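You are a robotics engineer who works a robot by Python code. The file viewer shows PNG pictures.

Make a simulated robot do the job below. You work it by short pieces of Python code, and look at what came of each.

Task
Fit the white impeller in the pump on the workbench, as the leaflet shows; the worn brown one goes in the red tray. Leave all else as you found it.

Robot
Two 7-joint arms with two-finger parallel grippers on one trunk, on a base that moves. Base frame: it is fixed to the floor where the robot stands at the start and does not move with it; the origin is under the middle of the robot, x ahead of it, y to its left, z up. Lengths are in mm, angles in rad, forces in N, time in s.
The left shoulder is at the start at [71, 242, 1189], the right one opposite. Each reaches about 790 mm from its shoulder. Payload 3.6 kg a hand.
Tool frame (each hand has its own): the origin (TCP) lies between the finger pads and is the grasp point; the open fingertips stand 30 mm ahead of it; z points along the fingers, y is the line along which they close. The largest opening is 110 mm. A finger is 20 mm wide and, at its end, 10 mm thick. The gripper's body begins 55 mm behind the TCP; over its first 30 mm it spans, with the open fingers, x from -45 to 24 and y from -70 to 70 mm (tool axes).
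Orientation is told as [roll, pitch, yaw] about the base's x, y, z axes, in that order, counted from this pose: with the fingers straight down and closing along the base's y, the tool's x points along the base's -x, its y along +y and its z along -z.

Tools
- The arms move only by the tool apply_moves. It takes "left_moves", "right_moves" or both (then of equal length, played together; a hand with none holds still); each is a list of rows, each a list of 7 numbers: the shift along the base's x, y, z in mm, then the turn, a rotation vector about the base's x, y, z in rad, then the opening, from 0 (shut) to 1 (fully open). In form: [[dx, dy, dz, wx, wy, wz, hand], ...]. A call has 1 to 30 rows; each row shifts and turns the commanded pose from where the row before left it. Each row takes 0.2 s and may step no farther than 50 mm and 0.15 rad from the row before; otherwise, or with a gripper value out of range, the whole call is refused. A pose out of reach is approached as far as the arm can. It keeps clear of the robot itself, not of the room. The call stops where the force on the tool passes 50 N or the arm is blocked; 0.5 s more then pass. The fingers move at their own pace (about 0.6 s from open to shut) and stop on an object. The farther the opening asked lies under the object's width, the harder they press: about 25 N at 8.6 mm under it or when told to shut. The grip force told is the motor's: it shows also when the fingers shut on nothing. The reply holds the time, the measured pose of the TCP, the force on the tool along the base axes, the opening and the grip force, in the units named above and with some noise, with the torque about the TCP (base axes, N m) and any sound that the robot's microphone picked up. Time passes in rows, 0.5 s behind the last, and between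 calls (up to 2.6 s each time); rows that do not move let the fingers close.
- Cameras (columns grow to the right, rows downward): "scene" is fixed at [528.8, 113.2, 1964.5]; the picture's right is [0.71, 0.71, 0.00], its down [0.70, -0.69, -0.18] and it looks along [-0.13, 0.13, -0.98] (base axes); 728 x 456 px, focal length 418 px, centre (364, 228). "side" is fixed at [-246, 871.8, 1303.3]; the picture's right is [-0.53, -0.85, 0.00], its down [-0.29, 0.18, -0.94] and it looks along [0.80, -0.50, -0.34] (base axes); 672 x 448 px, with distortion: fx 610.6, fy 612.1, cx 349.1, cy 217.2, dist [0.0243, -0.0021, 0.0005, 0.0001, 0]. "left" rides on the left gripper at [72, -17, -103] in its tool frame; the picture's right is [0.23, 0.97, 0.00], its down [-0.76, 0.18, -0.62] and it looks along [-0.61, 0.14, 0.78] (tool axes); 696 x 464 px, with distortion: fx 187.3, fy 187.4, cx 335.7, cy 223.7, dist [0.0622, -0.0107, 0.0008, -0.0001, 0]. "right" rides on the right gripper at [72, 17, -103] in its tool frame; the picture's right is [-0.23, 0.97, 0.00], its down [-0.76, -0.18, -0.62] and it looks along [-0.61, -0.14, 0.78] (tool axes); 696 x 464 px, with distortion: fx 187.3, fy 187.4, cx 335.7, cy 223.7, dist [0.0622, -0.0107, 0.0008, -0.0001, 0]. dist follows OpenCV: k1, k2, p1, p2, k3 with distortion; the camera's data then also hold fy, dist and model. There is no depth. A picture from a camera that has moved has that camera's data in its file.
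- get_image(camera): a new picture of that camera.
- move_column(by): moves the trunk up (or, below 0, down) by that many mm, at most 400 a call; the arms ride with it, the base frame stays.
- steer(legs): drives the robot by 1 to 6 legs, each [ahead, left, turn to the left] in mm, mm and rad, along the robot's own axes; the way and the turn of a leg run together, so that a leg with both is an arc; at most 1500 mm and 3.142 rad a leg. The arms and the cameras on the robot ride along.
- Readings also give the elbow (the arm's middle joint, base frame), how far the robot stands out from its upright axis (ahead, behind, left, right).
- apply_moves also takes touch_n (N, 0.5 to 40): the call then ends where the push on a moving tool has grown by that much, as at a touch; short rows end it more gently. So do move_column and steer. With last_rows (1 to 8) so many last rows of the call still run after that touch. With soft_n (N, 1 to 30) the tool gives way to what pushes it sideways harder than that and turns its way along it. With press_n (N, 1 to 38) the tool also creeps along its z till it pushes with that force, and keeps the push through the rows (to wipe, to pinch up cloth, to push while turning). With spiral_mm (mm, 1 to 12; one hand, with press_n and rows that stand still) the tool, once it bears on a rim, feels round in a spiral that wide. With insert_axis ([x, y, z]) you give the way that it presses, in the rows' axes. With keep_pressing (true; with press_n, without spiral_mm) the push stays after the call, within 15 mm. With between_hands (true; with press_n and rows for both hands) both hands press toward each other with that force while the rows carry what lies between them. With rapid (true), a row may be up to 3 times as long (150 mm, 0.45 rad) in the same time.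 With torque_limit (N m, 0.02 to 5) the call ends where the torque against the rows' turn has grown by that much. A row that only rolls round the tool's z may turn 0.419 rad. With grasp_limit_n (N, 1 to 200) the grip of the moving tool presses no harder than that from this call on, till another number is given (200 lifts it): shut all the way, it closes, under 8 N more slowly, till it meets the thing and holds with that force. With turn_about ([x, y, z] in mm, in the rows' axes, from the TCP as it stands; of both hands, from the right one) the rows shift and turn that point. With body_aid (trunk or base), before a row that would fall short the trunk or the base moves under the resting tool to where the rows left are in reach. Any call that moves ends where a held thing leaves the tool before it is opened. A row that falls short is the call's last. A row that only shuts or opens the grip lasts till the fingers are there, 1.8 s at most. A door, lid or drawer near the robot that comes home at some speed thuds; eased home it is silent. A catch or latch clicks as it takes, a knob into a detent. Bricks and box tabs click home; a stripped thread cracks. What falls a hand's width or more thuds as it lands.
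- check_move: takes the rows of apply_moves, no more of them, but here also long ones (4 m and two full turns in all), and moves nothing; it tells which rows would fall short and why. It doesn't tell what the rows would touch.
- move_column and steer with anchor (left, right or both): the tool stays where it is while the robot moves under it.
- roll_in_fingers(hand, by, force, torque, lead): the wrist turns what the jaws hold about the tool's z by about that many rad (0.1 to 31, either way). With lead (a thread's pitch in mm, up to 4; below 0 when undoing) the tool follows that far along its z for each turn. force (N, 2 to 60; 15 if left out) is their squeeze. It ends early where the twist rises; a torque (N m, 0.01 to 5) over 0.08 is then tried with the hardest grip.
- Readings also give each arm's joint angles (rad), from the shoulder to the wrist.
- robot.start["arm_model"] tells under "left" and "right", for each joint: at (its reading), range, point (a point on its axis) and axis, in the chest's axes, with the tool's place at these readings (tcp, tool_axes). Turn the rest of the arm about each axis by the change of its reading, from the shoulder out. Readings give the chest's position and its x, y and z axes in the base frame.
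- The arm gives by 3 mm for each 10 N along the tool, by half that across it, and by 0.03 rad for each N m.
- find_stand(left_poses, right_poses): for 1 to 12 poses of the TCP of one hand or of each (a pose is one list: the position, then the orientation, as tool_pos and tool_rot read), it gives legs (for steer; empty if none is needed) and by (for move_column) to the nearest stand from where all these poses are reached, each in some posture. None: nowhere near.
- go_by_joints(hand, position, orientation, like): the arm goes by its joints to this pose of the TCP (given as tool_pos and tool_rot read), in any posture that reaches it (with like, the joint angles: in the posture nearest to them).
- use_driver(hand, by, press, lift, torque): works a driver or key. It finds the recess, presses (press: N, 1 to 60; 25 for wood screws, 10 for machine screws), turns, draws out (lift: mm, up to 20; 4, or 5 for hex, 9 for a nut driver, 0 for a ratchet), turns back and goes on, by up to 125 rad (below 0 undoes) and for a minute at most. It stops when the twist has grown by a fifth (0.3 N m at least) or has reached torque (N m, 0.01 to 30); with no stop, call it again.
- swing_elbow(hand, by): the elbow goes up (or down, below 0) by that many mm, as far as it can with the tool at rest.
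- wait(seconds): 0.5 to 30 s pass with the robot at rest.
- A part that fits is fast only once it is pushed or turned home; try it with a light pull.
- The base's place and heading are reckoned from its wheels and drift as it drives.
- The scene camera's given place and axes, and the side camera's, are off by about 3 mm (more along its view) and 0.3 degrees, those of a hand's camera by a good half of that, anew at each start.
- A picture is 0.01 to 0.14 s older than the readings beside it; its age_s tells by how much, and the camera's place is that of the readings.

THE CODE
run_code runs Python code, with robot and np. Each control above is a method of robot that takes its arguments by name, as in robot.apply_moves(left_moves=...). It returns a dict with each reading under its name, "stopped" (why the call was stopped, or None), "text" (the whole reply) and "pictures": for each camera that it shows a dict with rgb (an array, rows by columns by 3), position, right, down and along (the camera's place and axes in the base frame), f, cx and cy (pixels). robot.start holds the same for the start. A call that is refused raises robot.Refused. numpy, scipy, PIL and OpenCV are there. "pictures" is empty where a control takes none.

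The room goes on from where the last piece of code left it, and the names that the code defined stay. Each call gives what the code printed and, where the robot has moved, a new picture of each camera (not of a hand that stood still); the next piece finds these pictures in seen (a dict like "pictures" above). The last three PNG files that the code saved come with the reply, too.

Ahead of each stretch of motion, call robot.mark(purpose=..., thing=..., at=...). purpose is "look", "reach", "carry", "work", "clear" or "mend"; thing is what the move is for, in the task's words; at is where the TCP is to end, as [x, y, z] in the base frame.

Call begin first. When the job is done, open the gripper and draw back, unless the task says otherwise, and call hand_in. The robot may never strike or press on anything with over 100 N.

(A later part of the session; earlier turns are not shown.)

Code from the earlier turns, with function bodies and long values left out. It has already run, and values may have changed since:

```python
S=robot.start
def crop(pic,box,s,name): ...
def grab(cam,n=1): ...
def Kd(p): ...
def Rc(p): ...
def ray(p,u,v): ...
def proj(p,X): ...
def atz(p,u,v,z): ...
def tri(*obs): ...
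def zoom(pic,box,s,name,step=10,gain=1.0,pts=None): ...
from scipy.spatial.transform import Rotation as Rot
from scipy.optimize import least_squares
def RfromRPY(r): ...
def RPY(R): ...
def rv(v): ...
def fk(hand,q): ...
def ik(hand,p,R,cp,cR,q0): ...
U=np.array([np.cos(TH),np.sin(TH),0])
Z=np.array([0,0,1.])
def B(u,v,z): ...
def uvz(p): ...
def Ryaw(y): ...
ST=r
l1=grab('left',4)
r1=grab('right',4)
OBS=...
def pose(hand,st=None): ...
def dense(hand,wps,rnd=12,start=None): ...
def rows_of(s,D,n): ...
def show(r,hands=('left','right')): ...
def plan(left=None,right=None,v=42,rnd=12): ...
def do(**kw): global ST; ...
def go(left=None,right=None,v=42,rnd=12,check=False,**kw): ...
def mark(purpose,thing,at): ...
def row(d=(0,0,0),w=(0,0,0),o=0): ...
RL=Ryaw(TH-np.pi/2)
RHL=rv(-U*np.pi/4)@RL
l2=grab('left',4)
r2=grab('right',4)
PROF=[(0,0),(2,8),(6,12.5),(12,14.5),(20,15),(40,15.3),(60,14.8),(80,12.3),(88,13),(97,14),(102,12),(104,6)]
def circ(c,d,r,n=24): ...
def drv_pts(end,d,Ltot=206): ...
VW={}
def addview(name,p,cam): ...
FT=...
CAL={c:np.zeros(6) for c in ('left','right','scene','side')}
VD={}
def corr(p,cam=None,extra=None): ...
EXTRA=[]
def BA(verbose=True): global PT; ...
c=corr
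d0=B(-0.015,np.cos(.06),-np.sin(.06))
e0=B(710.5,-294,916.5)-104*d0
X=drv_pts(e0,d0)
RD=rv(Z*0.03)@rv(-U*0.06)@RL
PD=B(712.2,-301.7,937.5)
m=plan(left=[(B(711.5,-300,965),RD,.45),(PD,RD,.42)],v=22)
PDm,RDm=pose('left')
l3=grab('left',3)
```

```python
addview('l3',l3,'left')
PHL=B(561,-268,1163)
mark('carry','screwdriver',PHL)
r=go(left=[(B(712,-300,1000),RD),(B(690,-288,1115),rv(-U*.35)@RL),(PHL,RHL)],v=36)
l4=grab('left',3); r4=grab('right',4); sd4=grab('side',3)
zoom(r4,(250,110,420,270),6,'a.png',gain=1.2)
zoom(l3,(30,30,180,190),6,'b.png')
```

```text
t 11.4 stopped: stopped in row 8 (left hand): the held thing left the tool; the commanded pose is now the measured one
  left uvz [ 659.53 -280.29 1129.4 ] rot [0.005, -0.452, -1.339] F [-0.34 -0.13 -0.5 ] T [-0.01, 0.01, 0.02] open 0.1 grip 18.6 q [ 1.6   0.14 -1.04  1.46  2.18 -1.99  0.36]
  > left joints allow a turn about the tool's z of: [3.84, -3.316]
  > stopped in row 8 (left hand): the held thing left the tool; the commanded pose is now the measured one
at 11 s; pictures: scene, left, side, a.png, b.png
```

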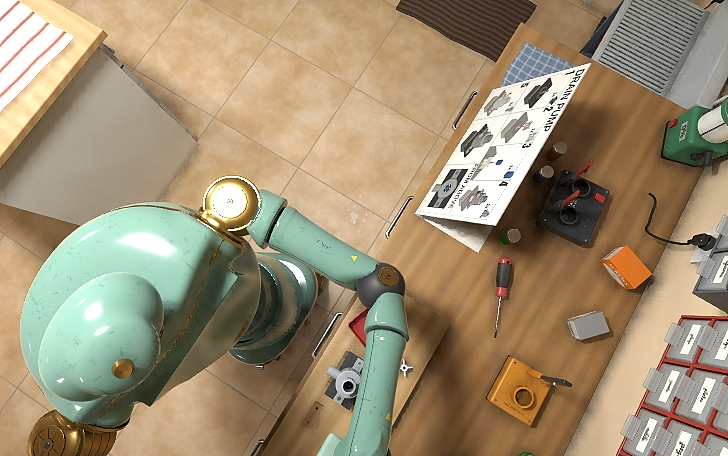

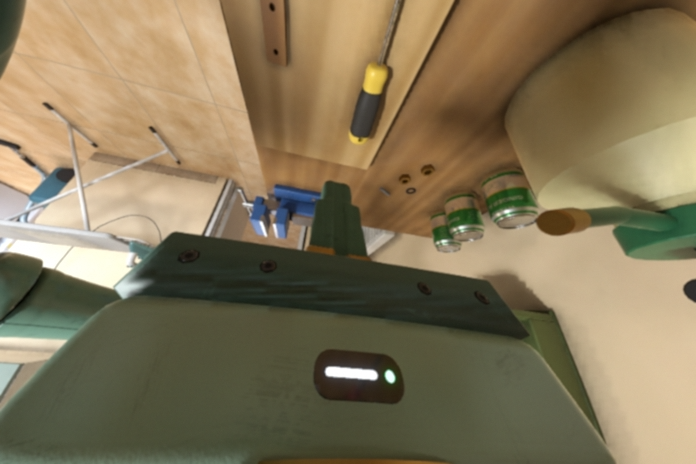

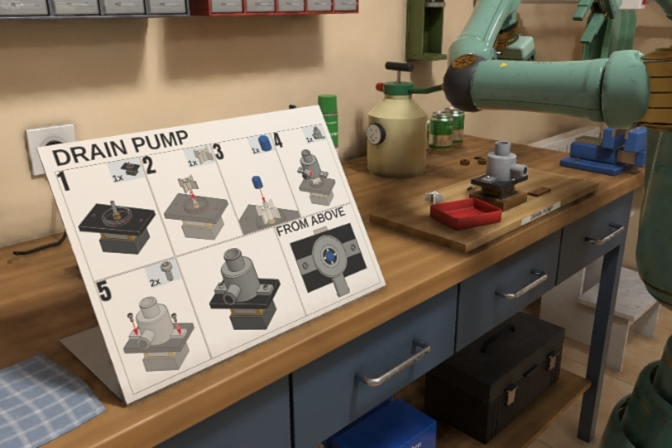

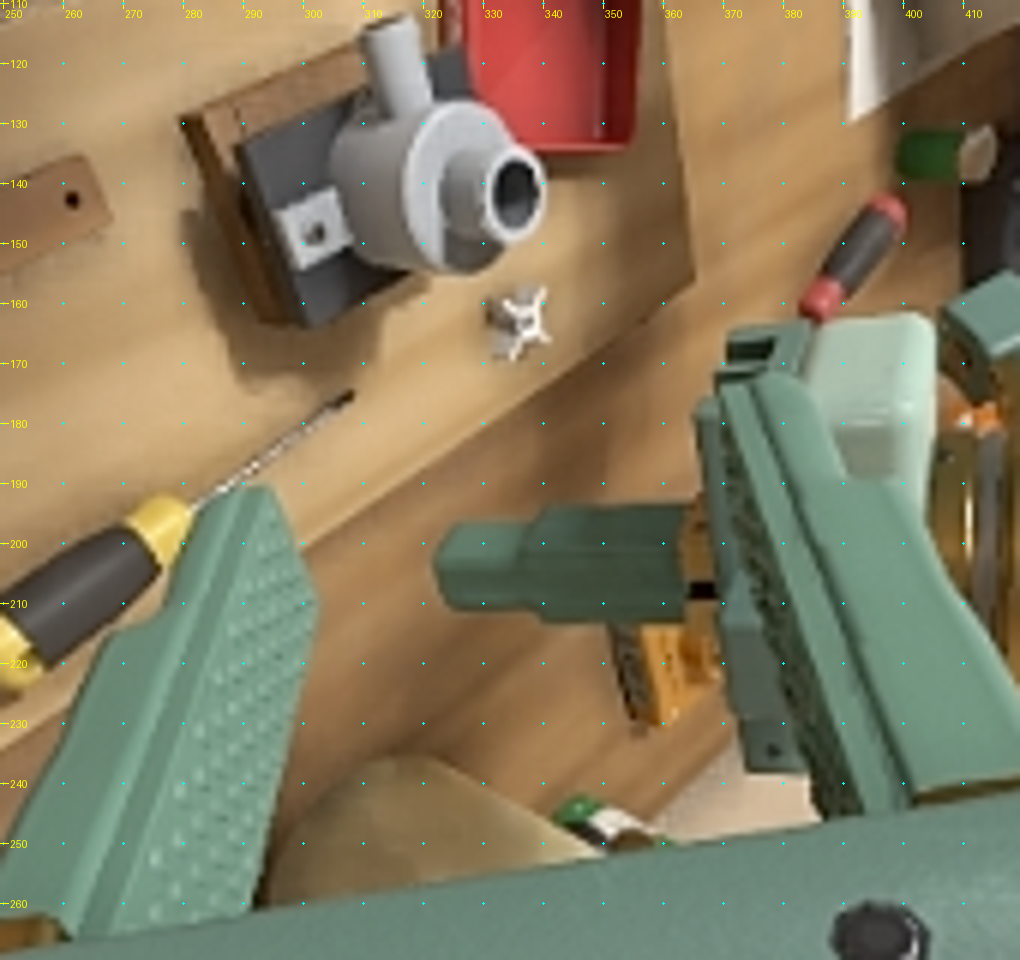

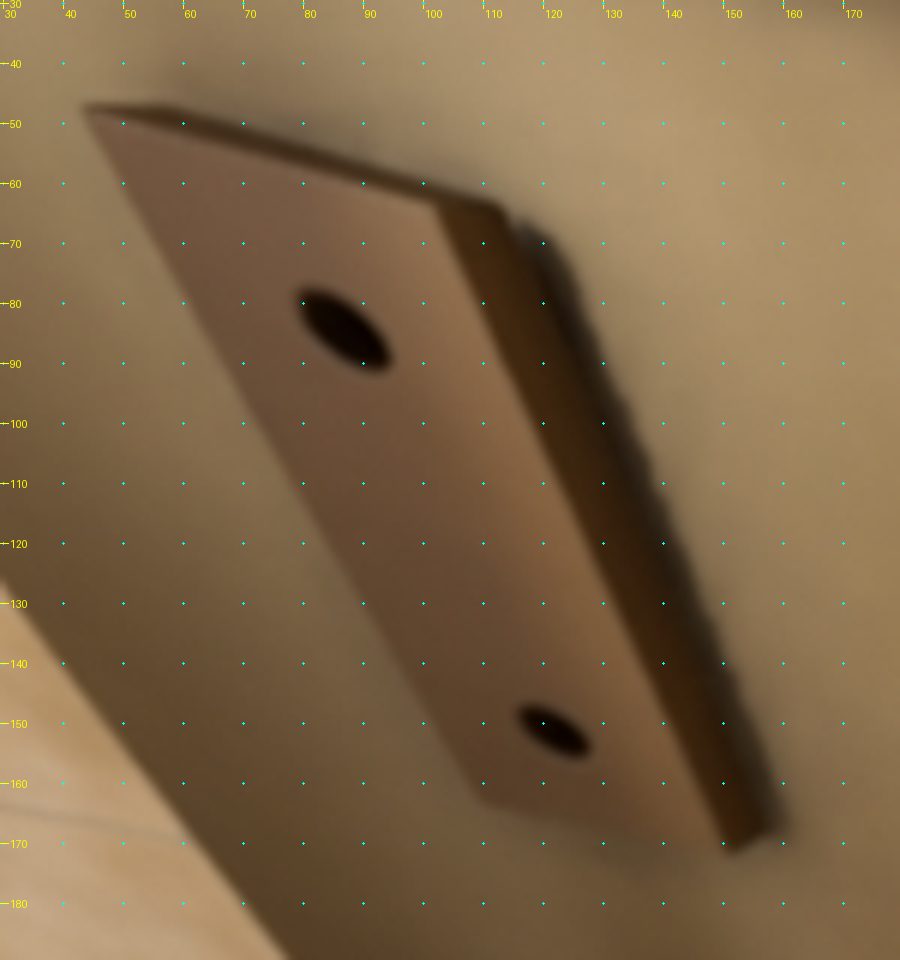

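```python
addview('l4',l4,'left');addview('r4',r4,'right')
FT['h1']+=[('l3',86.8,84.5)];FT['h2']+=[('l3',121.8,151.3)];FT['rkFL']+=[('l3',42.5,47)];FT['rkBL']+=[('l3',102,63.5)];FT['rkBR']+=[('l3',150.7,171.8)];FT['rkFR']+=[('l3',109.7,163.3)]
BA()
def zline(p,u,v,X):
    o,r_=ray(p,u,v); t=((X[:2]-o[:2])@r_[:2])/(r_[:2]@r_[:2]); return o+t*r_
print('board',uvz(zline(c(l3),112.8,63.7,PT['rkBL'])),uvz(zline(c(l3),157.5,168,PT['rkBR'])))
p,R=pose('left')
F=np.array([p+R@np.array([x,y,z]) for x in(-10,10) for y in (-10,0,10) for z in (0,30)])
zoom(r4,(230,160,370,235),8,'a.png',pts=proj(c(r4),F))
zoom(l4,(260,0,420,260),4,'b.png',pts=proj(c(l4),F),gain=1.3)
F=np.array([PDm+RDm@np.array([x,y,z]) for x in(-10,10) for y in (-13.2,13.2) for z in (-20,0,30)])
zoom(l3,(280,150,400,260),8,'c.png',pts=proj(c(l3),F),gain=1.6)
```

```text
rms px 0.2145014326598034
left [0.41 0.77 1.51] [-0.94  0.38 -3.27]
right [ 1.88 -0.04  1.  ] [ 0.43 -2.37 -1.38]
scene [-2.28  0.82  1.86] [ 0.32 -0.33  3.6 ]
side [ 0.5   0.27 -1.99] [-2.07  3.23  1.68]
h1 [ 572.3  -274.63  910.45] l1:0.3 r1:0.1 l2:0.2 r2:0.1 sc0:0.1 l3:0.1
h2 [ 572.64 -310.53  910.44] l1:0.4 r1:0.2 l2:0.1 r2:0.0 sc0:0.3 l3:0.1
sR [ 601.77 -216.28  967.6 ] l1:0.2 r1:0.1 r2:0.4 sc0:0.0
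sL [ 600.2  -128.09  967.7 ] l1:0.3 sc0:0.3 sd0:0.0
imp [698.87 -84.81 922.72] l1:0.2 r1:0.2 r2:0.1 sc0:0.0 sd0:0.3
pFR [ 567.83 -227.37  957.66] l1:0.2 r1:0.4 r2:0.2 sc0:0.1 sd0:0.5
pFL [ 567.36 -118.41  957.93] l1:1.0 r1:0.4 sc0:0.1 sd0:0.4
pBR [ 635.61 -226.77  958.75] l1:0.3 r1:0.2 l2:0.1 r2:0.1 sc0:0.1
pBL [ 633.94 -117.77  956.82] l1:0.1 sc0:0.1 sd0:0.2
top [ 600.87 -172.04 1031.12] r1:0.2 r2:0.3 sc0:0.1 sd0:0.4
tip [ 707.62 -190.2   909.32] l1:0.3 r2:0.5 sc0:0.1 sd0:0.4
rkBL [ 583.68 -262.73  909.75] l1:0.3 r1:0.6 l2:0.2 r2:0.4 l3:0.1
rkFR [ 561.17 -322.29  910.12] l1:0.3 r1:0.4 l2:0.2 r2:0.3 l3:0.2
rkBR [ 584.45 -321.81  910.32] r1:0.2 l2:0.3 r2:0.0 l3:0.2
rkFL [ 560.73 -263.12  910.43] l1:0.5 r1:0.2 l2:0.8 r2:0.3 l3:0.4
board [ 583.8  -263.07  903.94] [ 584.65 -322.02  904.12]
at 11 s; pictures: a.png, b.png, c.png
```

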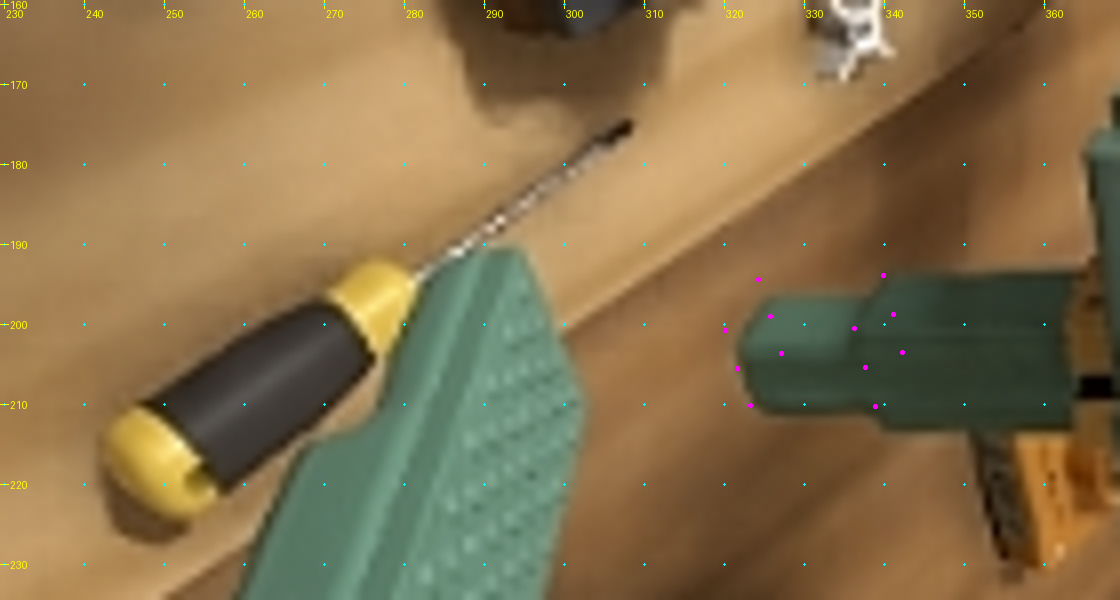

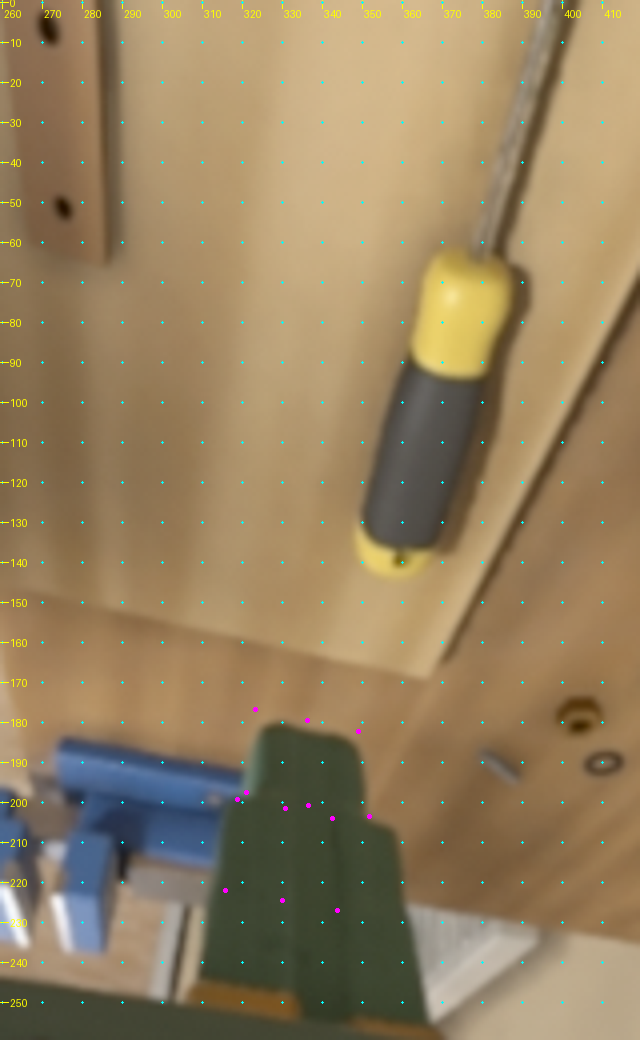

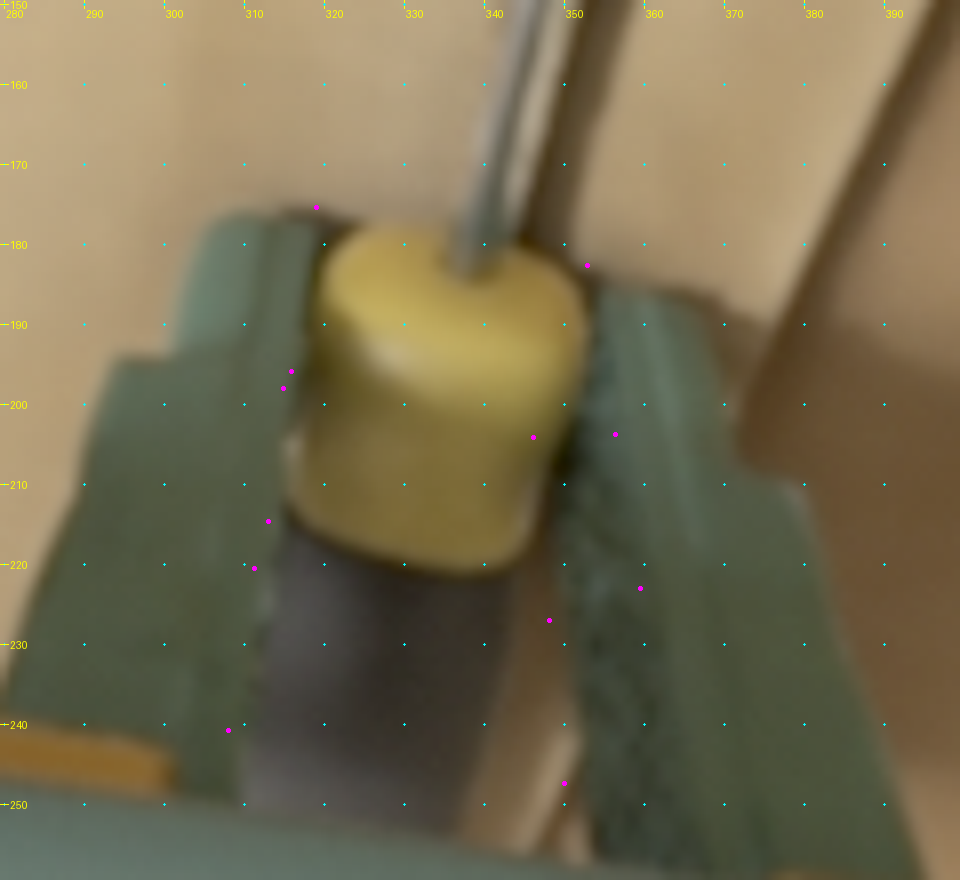

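```python
print(ST['text'])
l5=addview('l5',grab('left',3),'left'); r5=addview('r5',grab('right',3),'right')
print(np.abs(l5['rgb'].astype(int)-l4['rgb']).max())
FT['h1']+=[('l4',271.5,6.3),('r4',261.6,142.7)];FT['h2']+=[('l4',275.3,51.4)];FT['imp']+=[('r4',337.5,163.1)];FT['top']+=[('r4',335.4,141.5)]
BA(False)
print('hole',[ (uvz(a),b) for a,b in [tri((c(l4),359.7,139),(c(r4),254,219.3))]])
print('front',[ (uvz(a),b) for a,b in [tri((c(l4),379.3,66),(c(r4),281,194.5))]])
print('tip',uvz(atz(c(r4),308.6,175,908)))
d0=B(-0.0,np.cos(.065),-np.sin(.065)); e0=B(695,-296,916.5)-104*d0
X=drv_pts(e0,d0)
zoom(l5,(320,0,420,160),7,'a.png',pts=proj(c(l4),X))
zoom(r5,(230,160,320,235),10,'b.png',pts=proj(c(r4),X))
```

```text
time: 11.4
left_tool_pos: [706.1, -122.3, 1129.4]
left_tool_rot: [0.005, -0.452, -1.339]
left_ft_force: [-0.3, -0.2, -0.5]
left_torque: [-0.01, 0.01, 0.02]
left_opening: 0.1
left_grip_force: 18.6
left_joint angles: [1.604, 0.141, -1.045, 1.456, 2.18, -1.993, 0.365]
left_elbow: [523.4, 158.6, 1168.9]
right_tool_pos: [634.3, -253.7, 1258.5]
right_tool_rot: [0.784, -0.003, 0.233]
right_ft_force: [-0.7, -0.7, 0.2]
right_torque: [0.01, 0.02, 0.05]
right_opening: 56.3
right_grip_force: 0.0
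right_joint angles: [1.874, 1.019, -1.065, 1.939, -1.374, 1.71, -2.543]
right_elbow: [566.4, -608.4, 1231.4]
left joints allow a turn about the tool's z of: [3.84, -3.316]
trunk travel left (down, up): [-305.0, 458.0]
robot x, y, heading: [211.6, -182.8, 0.232]
stands out: [552.0, 322.0, 333.0, 568.0]
chest position: [260.5, -170.5, 1192.8]
chest axes: [[0.9634, 0.2268, -0.1431], [-0.2292, 0.9734, -0.0006], [0.1391, 0.0333, 0.9897]]
stopped in row 8 (left hand): the held thing left the tool; the commanded pose is now the measured one
9
hole [(array([ 703.45, -377.96,  933.47]), [0.5, 0.5])]
front [(array([ 695.04, -288.87,  917.37]), [1.4, 1.4])]
tip [ 690.8  -187.33  908.  ]
at 11 s; pictures: a.png, b.png
```

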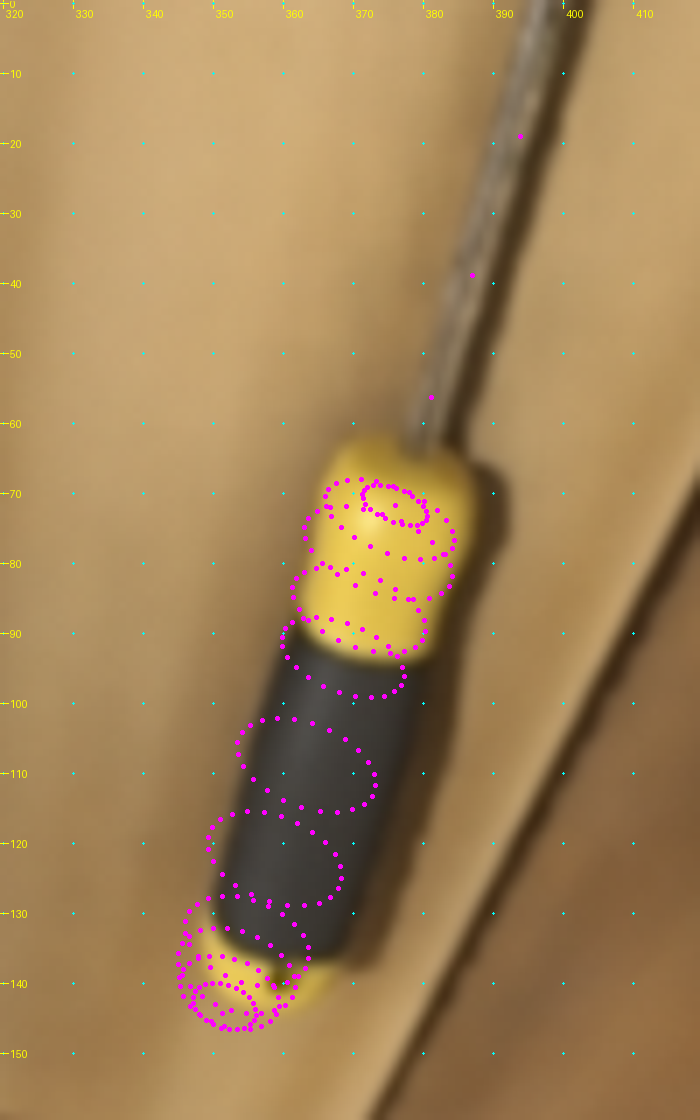

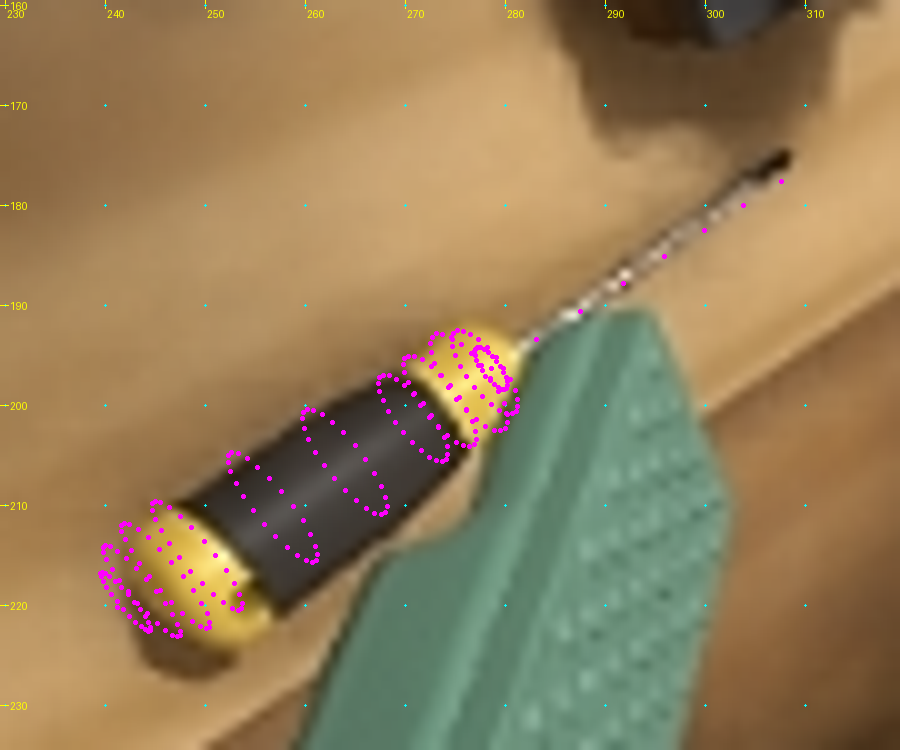

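```python
RD2=rv(Z*0.05)@rv(-U*0.05)@RL; PD2=B(698.2,-326,939)
mark('mend','screwdriver',PD2-4*Z)
r=go(left=[(B(690,-315,1040),RD2,.45),(B(698,-324,985),RD2,.45),(PD2,RD2,.45)],v=34)
l6=addview('l6',grab('left',3),'left')
p,R=pose('left');dd=PD2-p;dd[2]=0
r=do(left_moves=[row(dd-Z*1.5,o=.45)]+[row(-Z*1.5,o=.45)]*4+[row(Z*1.3,o=.45)],touch_n=3,last_rows=1)
zoom(l6,(260,100,420,270),6,'a.png',gain=1.4)
```

```text
t 13.6 stopped: None
  left uvz [ 698.61 -327.35  938.7 ] rot [-0.002, -0.047, -1.293] F [1.01 0.79 0.1 ] T [0.03, 0.02, -0.01] open 47.9 grip 0.0 q [ 1.47 -0.24 -1.33  0.82  1.84 -1.93  0.12]
  > left joints allow a turn about the tool's z of: [3.142, -2.967]
t 14.9 stopped: None
  left uvz [ 698.99 -325.29  932.  ] rot [0.0, -0.047, -1.293] F [1.33 0.41 0.1 ] T [-0.02, -0.03, 0.01] open 47.9 grip 0.0 q [ 1.46 -0.24 -1.33  0.82  1.82 -1.91  0.11]
  > left joints allow a turn about the tool's z of: [3.142, -2.967]
at 15 s; pictures: scene, left, side, a.png
```

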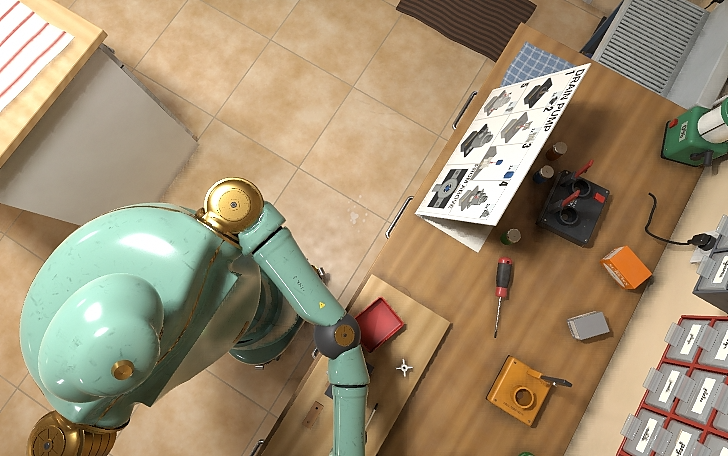

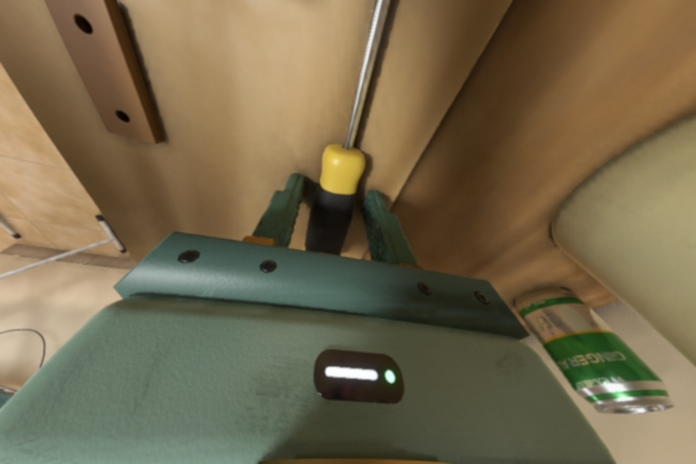

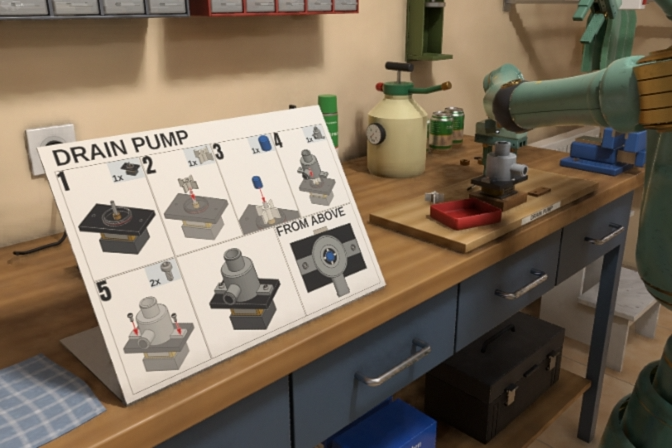

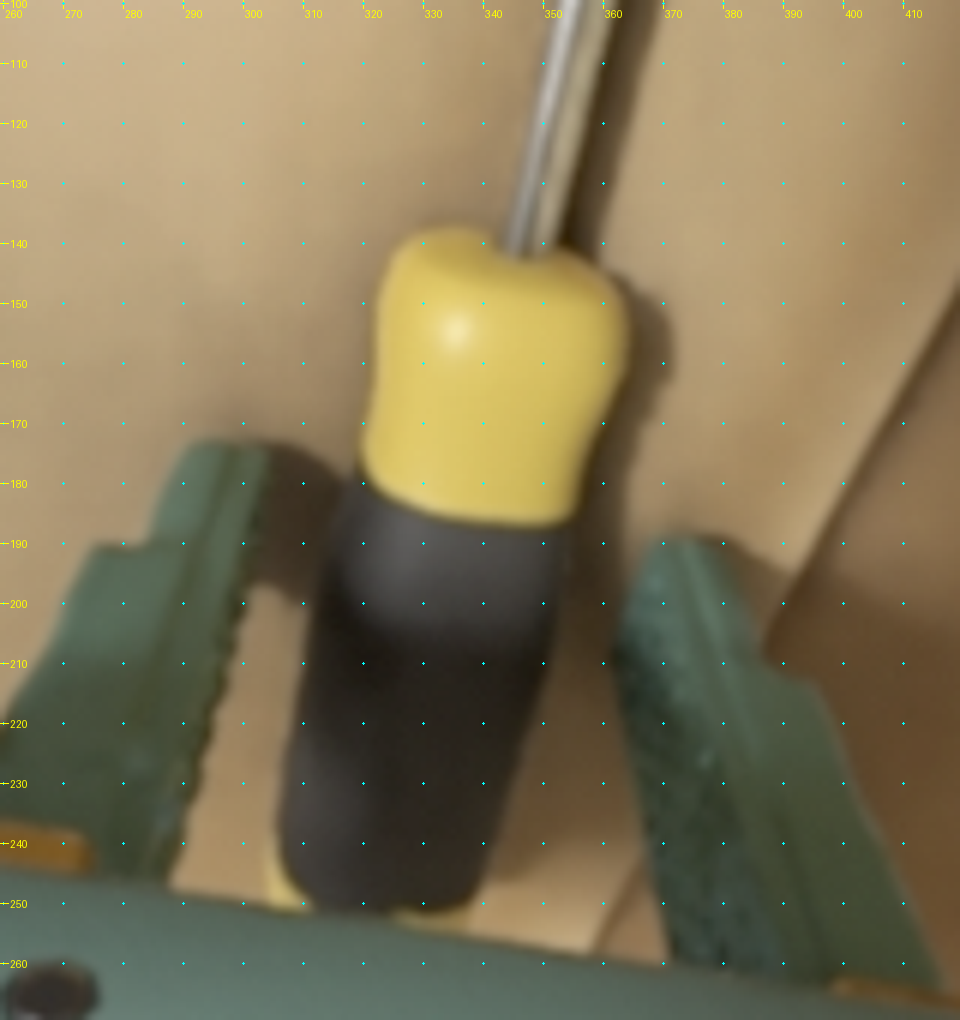

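```python
MT={}
for h in ('left','right'):
    p,R=pose(h,S); pc=S['pictures'][h]; MT[h]=(R.T@(pc['position']-p),Rc(pc)@R); print(h,MT[h])
def toolpose(pic):
    t,M=MT[pic['cam']]; R=Rc(pic).T@M; return pic['position']-R@t,R
r=do(left_moves=[row(o=0),row(o=0)])
PDm2,RDm2=pose('left'); l7=addview('l7',grab('left',2),'left')
if 25<r['left_opening']<34:
    mark('carry','screwdriver',PHL)
    r=go(left=[(B(698,-322,990),RD2),(B(685,-295,1115),rv(-U*.3)@RL),(PHL,RHL)],v=28)
    l8=addview('l8',grab('left',3),'left'); r8=addview('r8',grab('right',4),'right'); sd8=addview('sd8',grab('side',3),'side')
    zoom(r8,(250,110,420,270),6,'a.png',gain=1.2)
```

```text
left (array([  71.92,  -17.53, -103.5 ]), array([[ 0.23,  0.97,  0.  ],
       [-0.76,  0.18, -0.62],
       [-0.61,  0.14,  0.78]]))
right (array([  72.28,   17.07, -104.47]), array([[-0.23,  0.97,  0.  ],
       [-0.76, -0.18, -0.62],
       [-0.61, -0.14,  0.78]]))
t 15.7 stopped: None
  left uvz [ 698.72 -325.12  932.5 ] rot [-0.002, -0.047, -1.291] F [-0.33 -0.95  0.3 ] T [-0.03, -0.01, 0.01] open 31.3 grip 25.1 q [ 1.46 -0.24 -1.33  0.82  1.83 -1.91  0.12]
  > left_mean force: [0.13, -0.19, 0.2]
  > right_mean force: [0.18, 0.31, -0.12]
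  > left joints allow a turn about the tool's z of: [3.142, -2.967]
t 19.1 stopped: None
  left uvz [ 560.06 -267.75 1162.  ] rot [0.0, -0.786, -1.333] F [-0.5 -0.4 -0.6] T [0.01, -0.01, 0.03] open 31.3 grip 25.6 q [ 1.43  0.33 -0.88  2.    2.08 -1.72  0.53]
  > left joints allow a turn about the tool's z of: [4.014, -3.491]
at 19 s; pictures: scene, left, side, a.png
```

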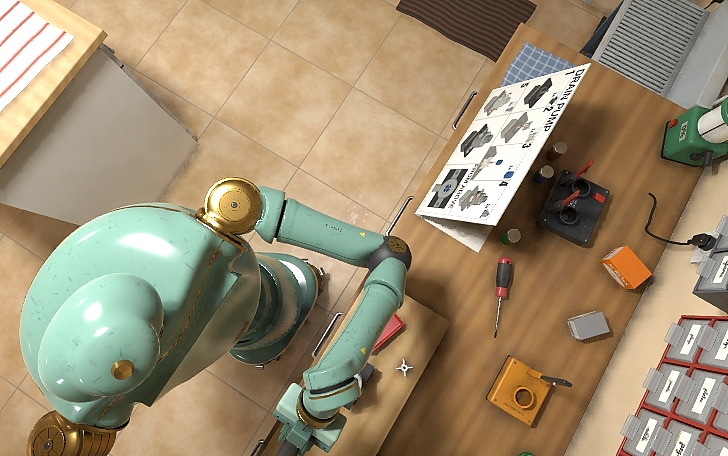

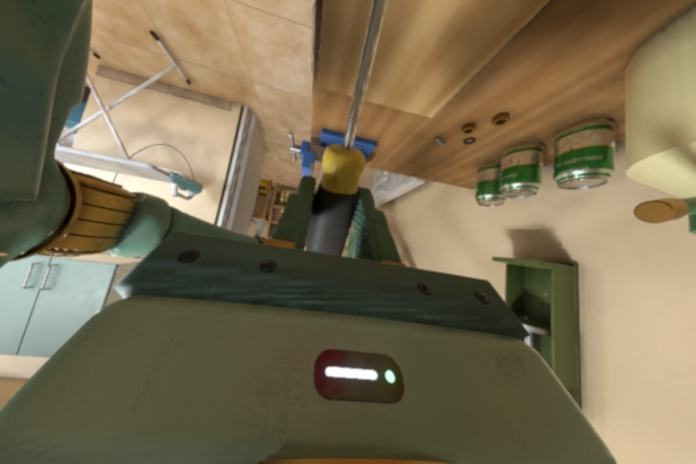

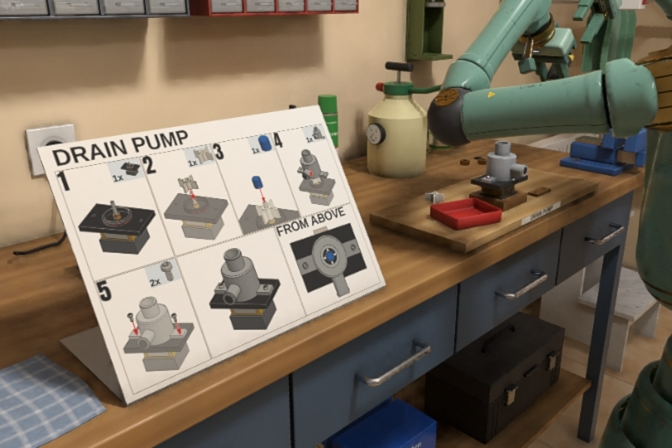

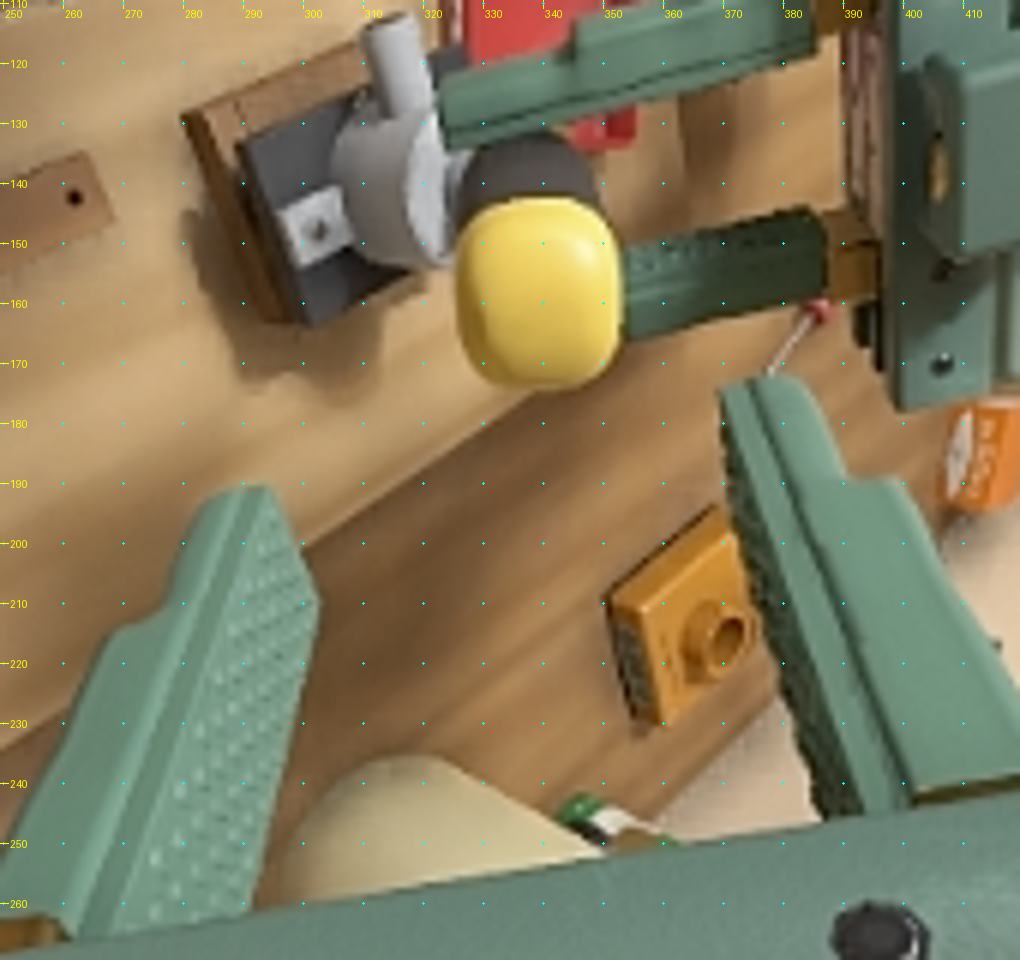

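```python
pl,Rl=toolpose(l8); pr,Rr=toolpose(r8)
def atplane(p,u,v,p0,n):
    o,r_=ray(p,u,v); return o+r_*((p0-o)@n)/(r_@n)
X=atplane(c(r8),339.3,158.5,pl-58*Rl[:,0],Rl[:,0]); print('butt in left',Rl.T@(X-pl),'in right',Rr.T@(X-pr))
print('left pose',uvz(pl),RPY(Rl),'right',uvz(pr),RPY(Rr)); print(Rr.T@Rl)
e0=pl+Rl@np.array([-67,0,15.5]); X=drv_pts(e0,Rl[:,0])
F=np.array([pl+Rl@np.array([x,y,z]) for x in(-10,10) for y in (-15.6,15.6) for z in (0,30)])
zoom(r8,(300,110,400,190),10,'a.png',pts=proj(c(r8),np.vstack([X[:24*5],F])))
zoom(l8,(280,0,420,270),4,'b.png',pts=proj(c(l8),X),gain=1.3)
RG=np.c_[-Rl[:,1],-Rl[:,2],Rl[:,0]]; PG=e0+36*Rl[:,0]
print(np.linalg.det(RG),RPY(RG),uvz(PG))
go(right=[(PG,RG,.42)],v=25,check=True)
```

```text
butt in left [-58.    -4.11  13.76] in right [ 0.73  7.05 96.98]
left pose [ 562.   -269.49 1162.56] [-0.   -0.79 -1.33] right [ 558.99 -393.68 1257.64] [ 0.78 -0.    0.23]
[[ 0.01 -1.    0.  ]
 [-0.   -0.   -1.  ]
 [ 1.    0.01 -0.  ]]
1.0000000000000009 [0.78 0.   0.24] [ 562.21 -302.34 1173.62]
7 rows every row is in reach
at 19 s; pictures: scene, side, a.png, b.png
```

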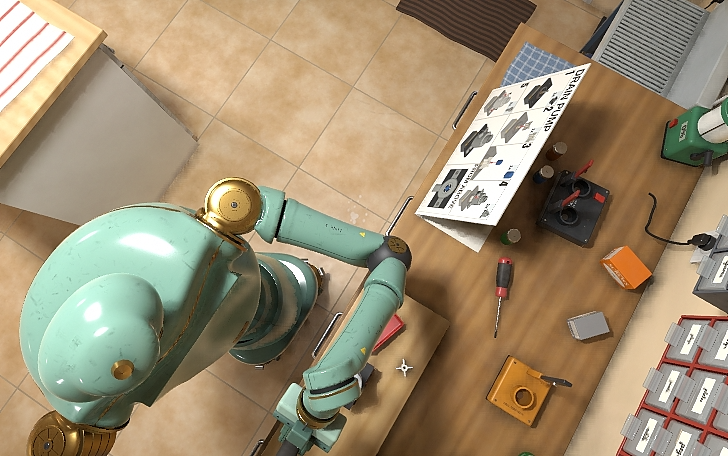

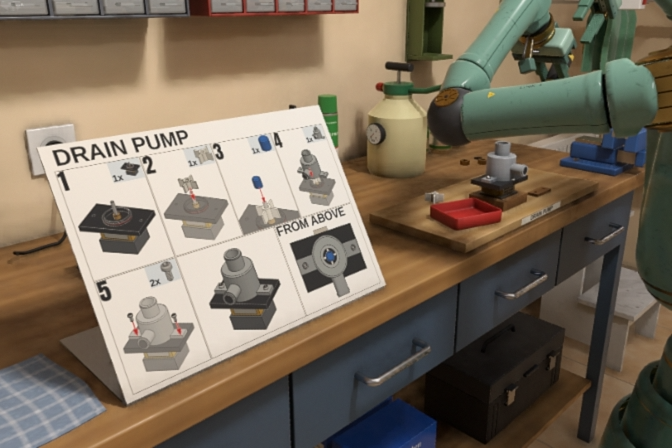

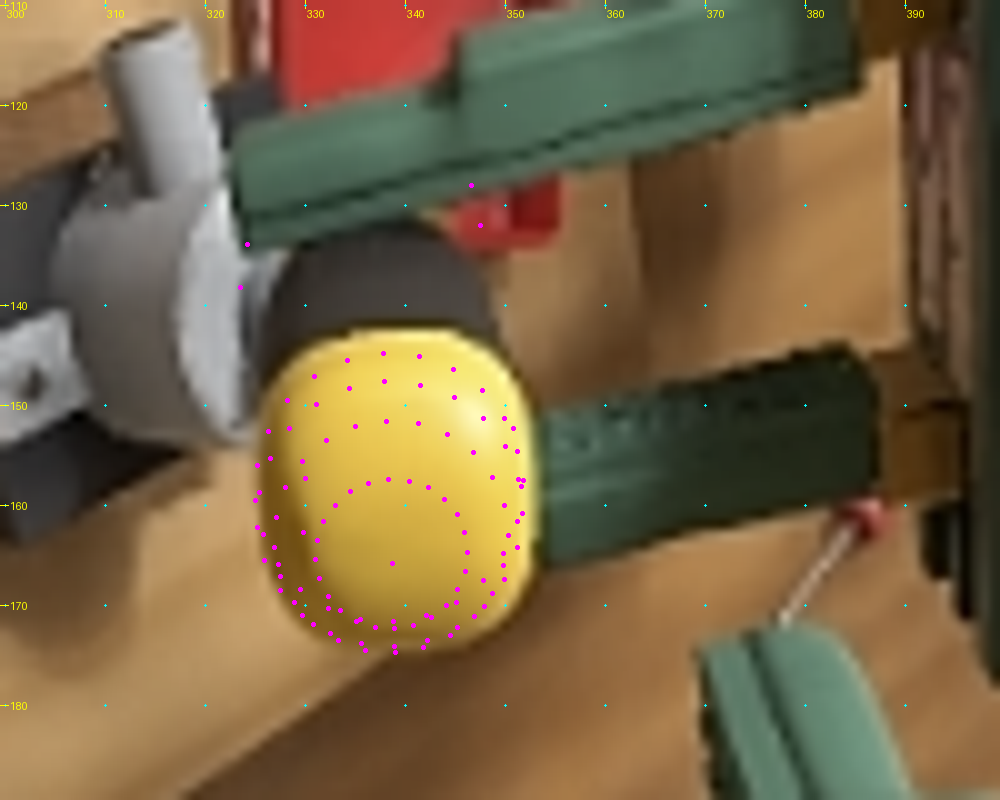

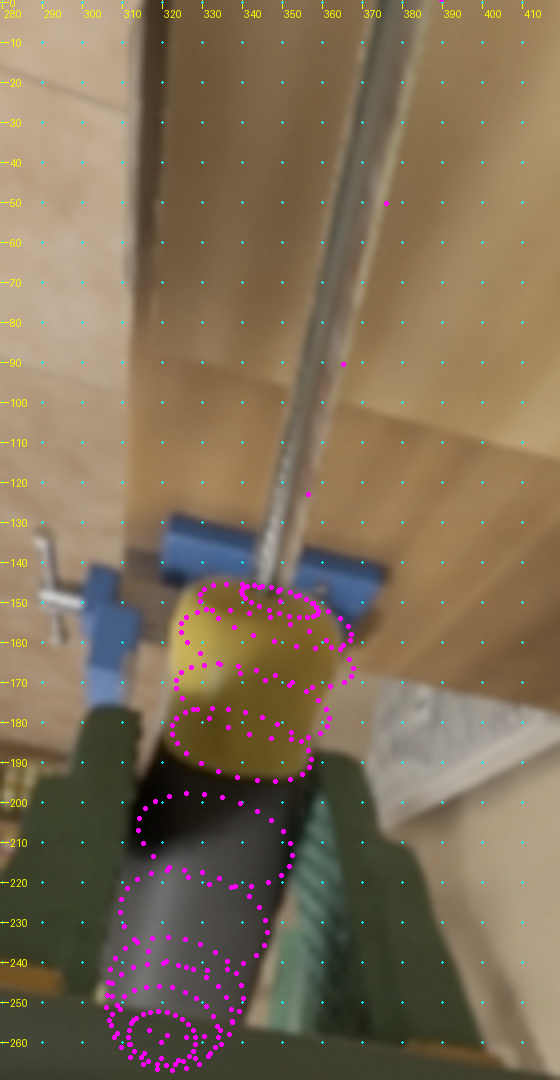

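```python
def rd(t=0.5,hands=('left','right')):
    global ST
    ST=robot.wait(seconds=t); show(ST,hands); return ST
rd()
l8b=addview('l8b',grab('left',1),'left'); r8b=addview('r8b',grab('right',1),'right')
print(uvz(toolpose(l8b)[0]),uvz(toolpose(r8b)[0]))
pl,Rl=pose('left')
e0=pl+Rl@np.array([-67,-0.3,15.0]);RG=np.c_[-Rl[:,1],-Rl[:,2],Rl[:,0]]; PG=e0+36*Rl[:,0]
mark('reach','screwdriver',PG)
r=go(right=[(PG-80*Rl[:,0],RG,.45),(PG,RG,.42)],v=25)
l9=addview('l9',grab('left',3),'left'); r9=addview('r9',grab('right',4),'right')
pl,Rl=toolpose(l9);pr,Rr=toolpose(r9);print(uvz(pl),uvz(pr),'target',uvz(PG),'in left',Rl.T@(pr-pl))
X=drv_pts(pr-36*Rr[:,2],Rr[:,2])
zoom(r9,(270,90,420,280),6,'a.png',gain=1.2,pts=proj(c(r9),X))
```

```text
t 19.6 stopped: None
  left uvz [ 559.42 -268.31 1163.4 ] rot [0.0, -0.785, -1.335] F [ 0.59  0.78 -0.5 ] T [-0.01, -0.03, 0.01] open 31.3 grip 25.2 q [ 1.43  0.33 -0.88  2.    2.08 -1.72  0.54]
  right uvz [ 560.52 -393.68 1258.8 ] rot [0.784, -0.003, 0.233] F [-0.58  0.14  0.2 ] T [0.03, -0.03, 0.02] open 56.3 grip 0.0 q [ 1.87  1.02 -1.06  1.94 -1.37  1.71 -2.54]
  > left_mean force: [-0.08, 0.15, -0.85]
  > right_mean force: [-0.13, 0.33, 0.02]
[ 561.53 -268.88 1162.6 ] [ 558.9  -393.76 1257.76]
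t 21.6 stopped: None
  right uvz [ 559.12 -299.37 1174.6 ] rot [0.783, -0.002, 0.235] F [-0.51  0.02 -0.2 ] T [0.0, -0.03, -0.01] open 46.3 grip 0.0 q [ 1.71  0.85 -1.15  2.11 -1.54  1.39 -2.24]
  > right joints allow a turn about the tool's z of: [5.236, -0.698]
[ 561.64 -268.81 1162.6 ] [ 558.06 -299.16 1173.39] target [ 559.29 -300.85 1174.7 ] in left [-29.06  -3.78  13.84]
at 22 s; pictures: scene, right, side, a.png
```

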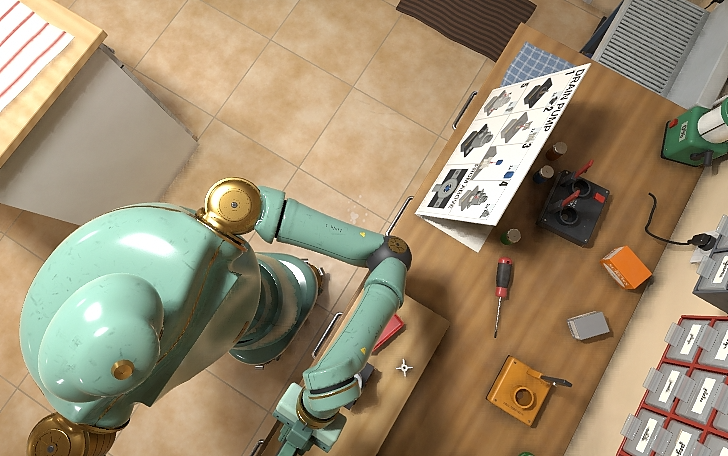

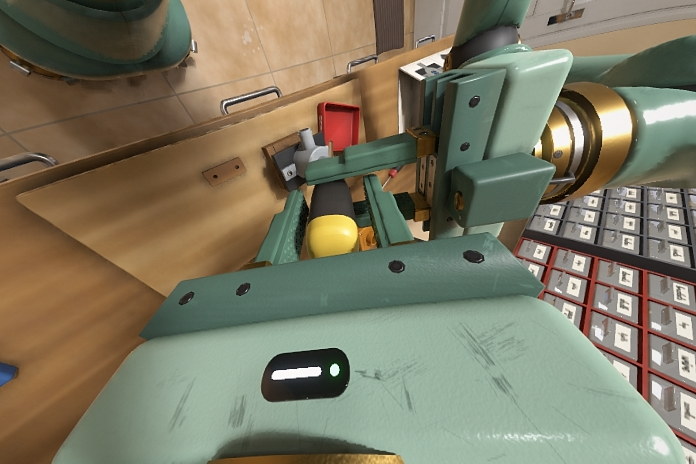

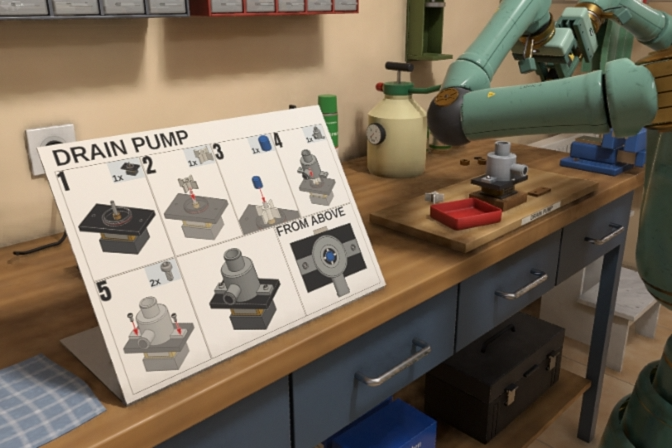

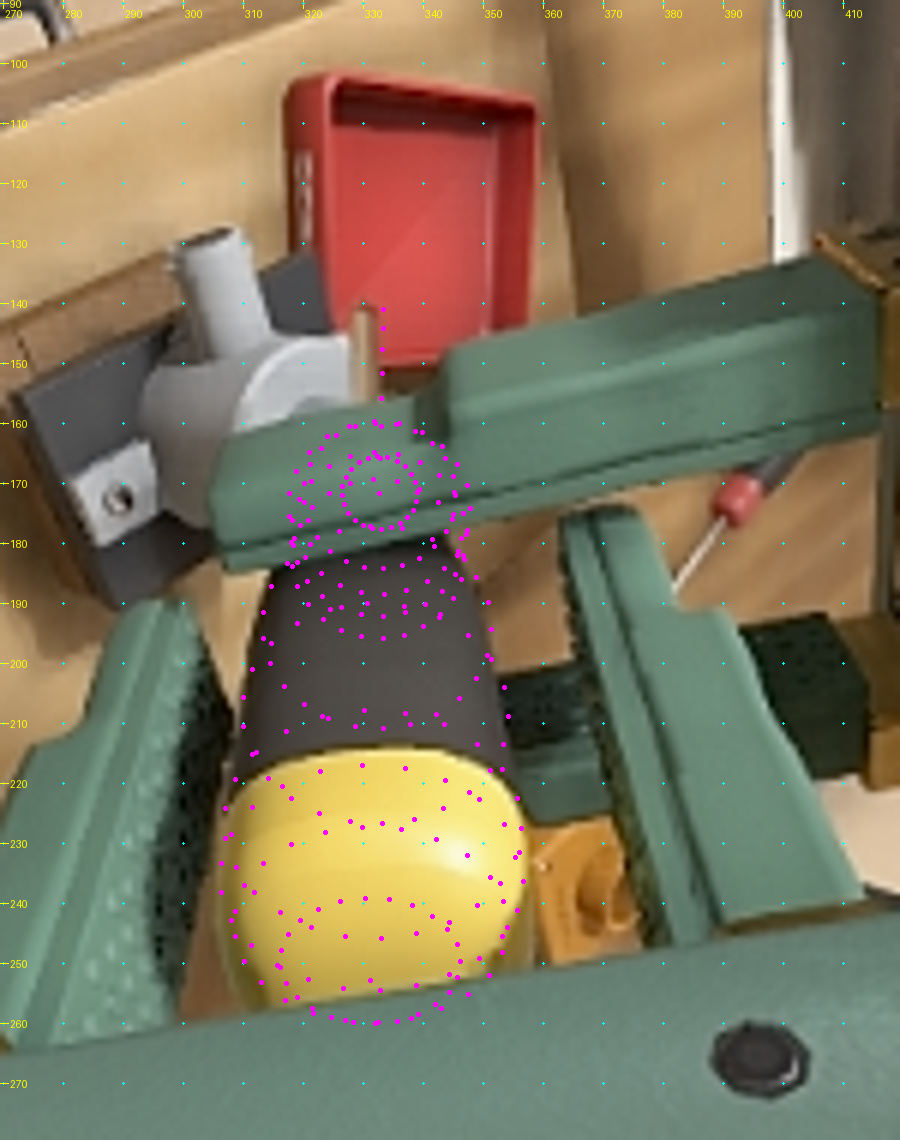

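```python
HO={'left':pose('left'),'right':pose('right'),'lc':toolpose(l9),'rc':toolpose(r9)}
r=do(right_moves=[row(o=0),row(o=0)])
if r['right_grip_force']>15 and r['right_opening']>20:
    mark('clear','screwdriver',pose('left')[0])
    r=do(left_moves=[row(o=.5)])
    show(r,['right'])
l10=addview('l10',grab('left',3),'left'); r10=addview('r10',grab('right',4),'right')
pr,Rr=toolpose(r10);X=drv_pts(pr-36*Rr[:,2],Rr[:,2])
zoom(r10,(270,90,420,280),6,'a.png',gain=1.2,pts=proj(c(r10),X))
zoom(l10,(280,0,420,270),4,'b.png',pts=proj(c(l10),X),gain=1.3)
```

```text
t 22.6 stopped: None
  right uvz [ 559.09 -300.8  1174.4 ] rot [0.78, 0.001, 0.232] F [ 0.51 -3.1  -0.3 ] T [-0.04, 0.0, -0.02] open 29.3 grip 24.7 q [ 1.71  0.85 -1.15  2.11 -1.54  1.39 -2.24]
  > left_mean force: [-0.46, 1.55, 0.5]
  > right_mean force: [0.52, -1.2, -0.01]
  > right joints allow a turn about the tool's z of: [5.236, -0.698]
t 23.3 stopped: None
  left uvz [ 561.64 -269.35 1163.3 ] rot [-0.001, -0.787, -1.334] F [-0.07 -0.29  0.4 ] T [-0.03, 0.05, 0.01] open 55.4 grip 0.1 q [ 1.43  0.33 -0.88  2.    2.08 -1.72  0.53]
  > left_mean force: [-0.44, 0.7, 0.43]
  > right_mean force: [0.11, -0.79, 0.06]
  > left joints allow a turn about the tool's z of: [4.014, -3.491]
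t 23.3 stopped: None
  right uvz [ 558.9  -299.42 1174.  ] rot [0.78, 0.001, 0.232] F [ 0.5  -0.94 -0.4 ] T [-0.03, 0.0, 0.02] open 29.3 grip 24.9 q [ 1.72  0.85 -1.15  2.11 -1.54  1.39 -2.24]
  > left_mean force: [-0.44, 0.7, 0.43]
  > right_mean force: [0.11, -0.79, 0.06]
  > left joints allow a turn about the tool's z of: [4.014, -3.491]
at 23 s; pictures: scene, right, left, side, a.png, b.png
```

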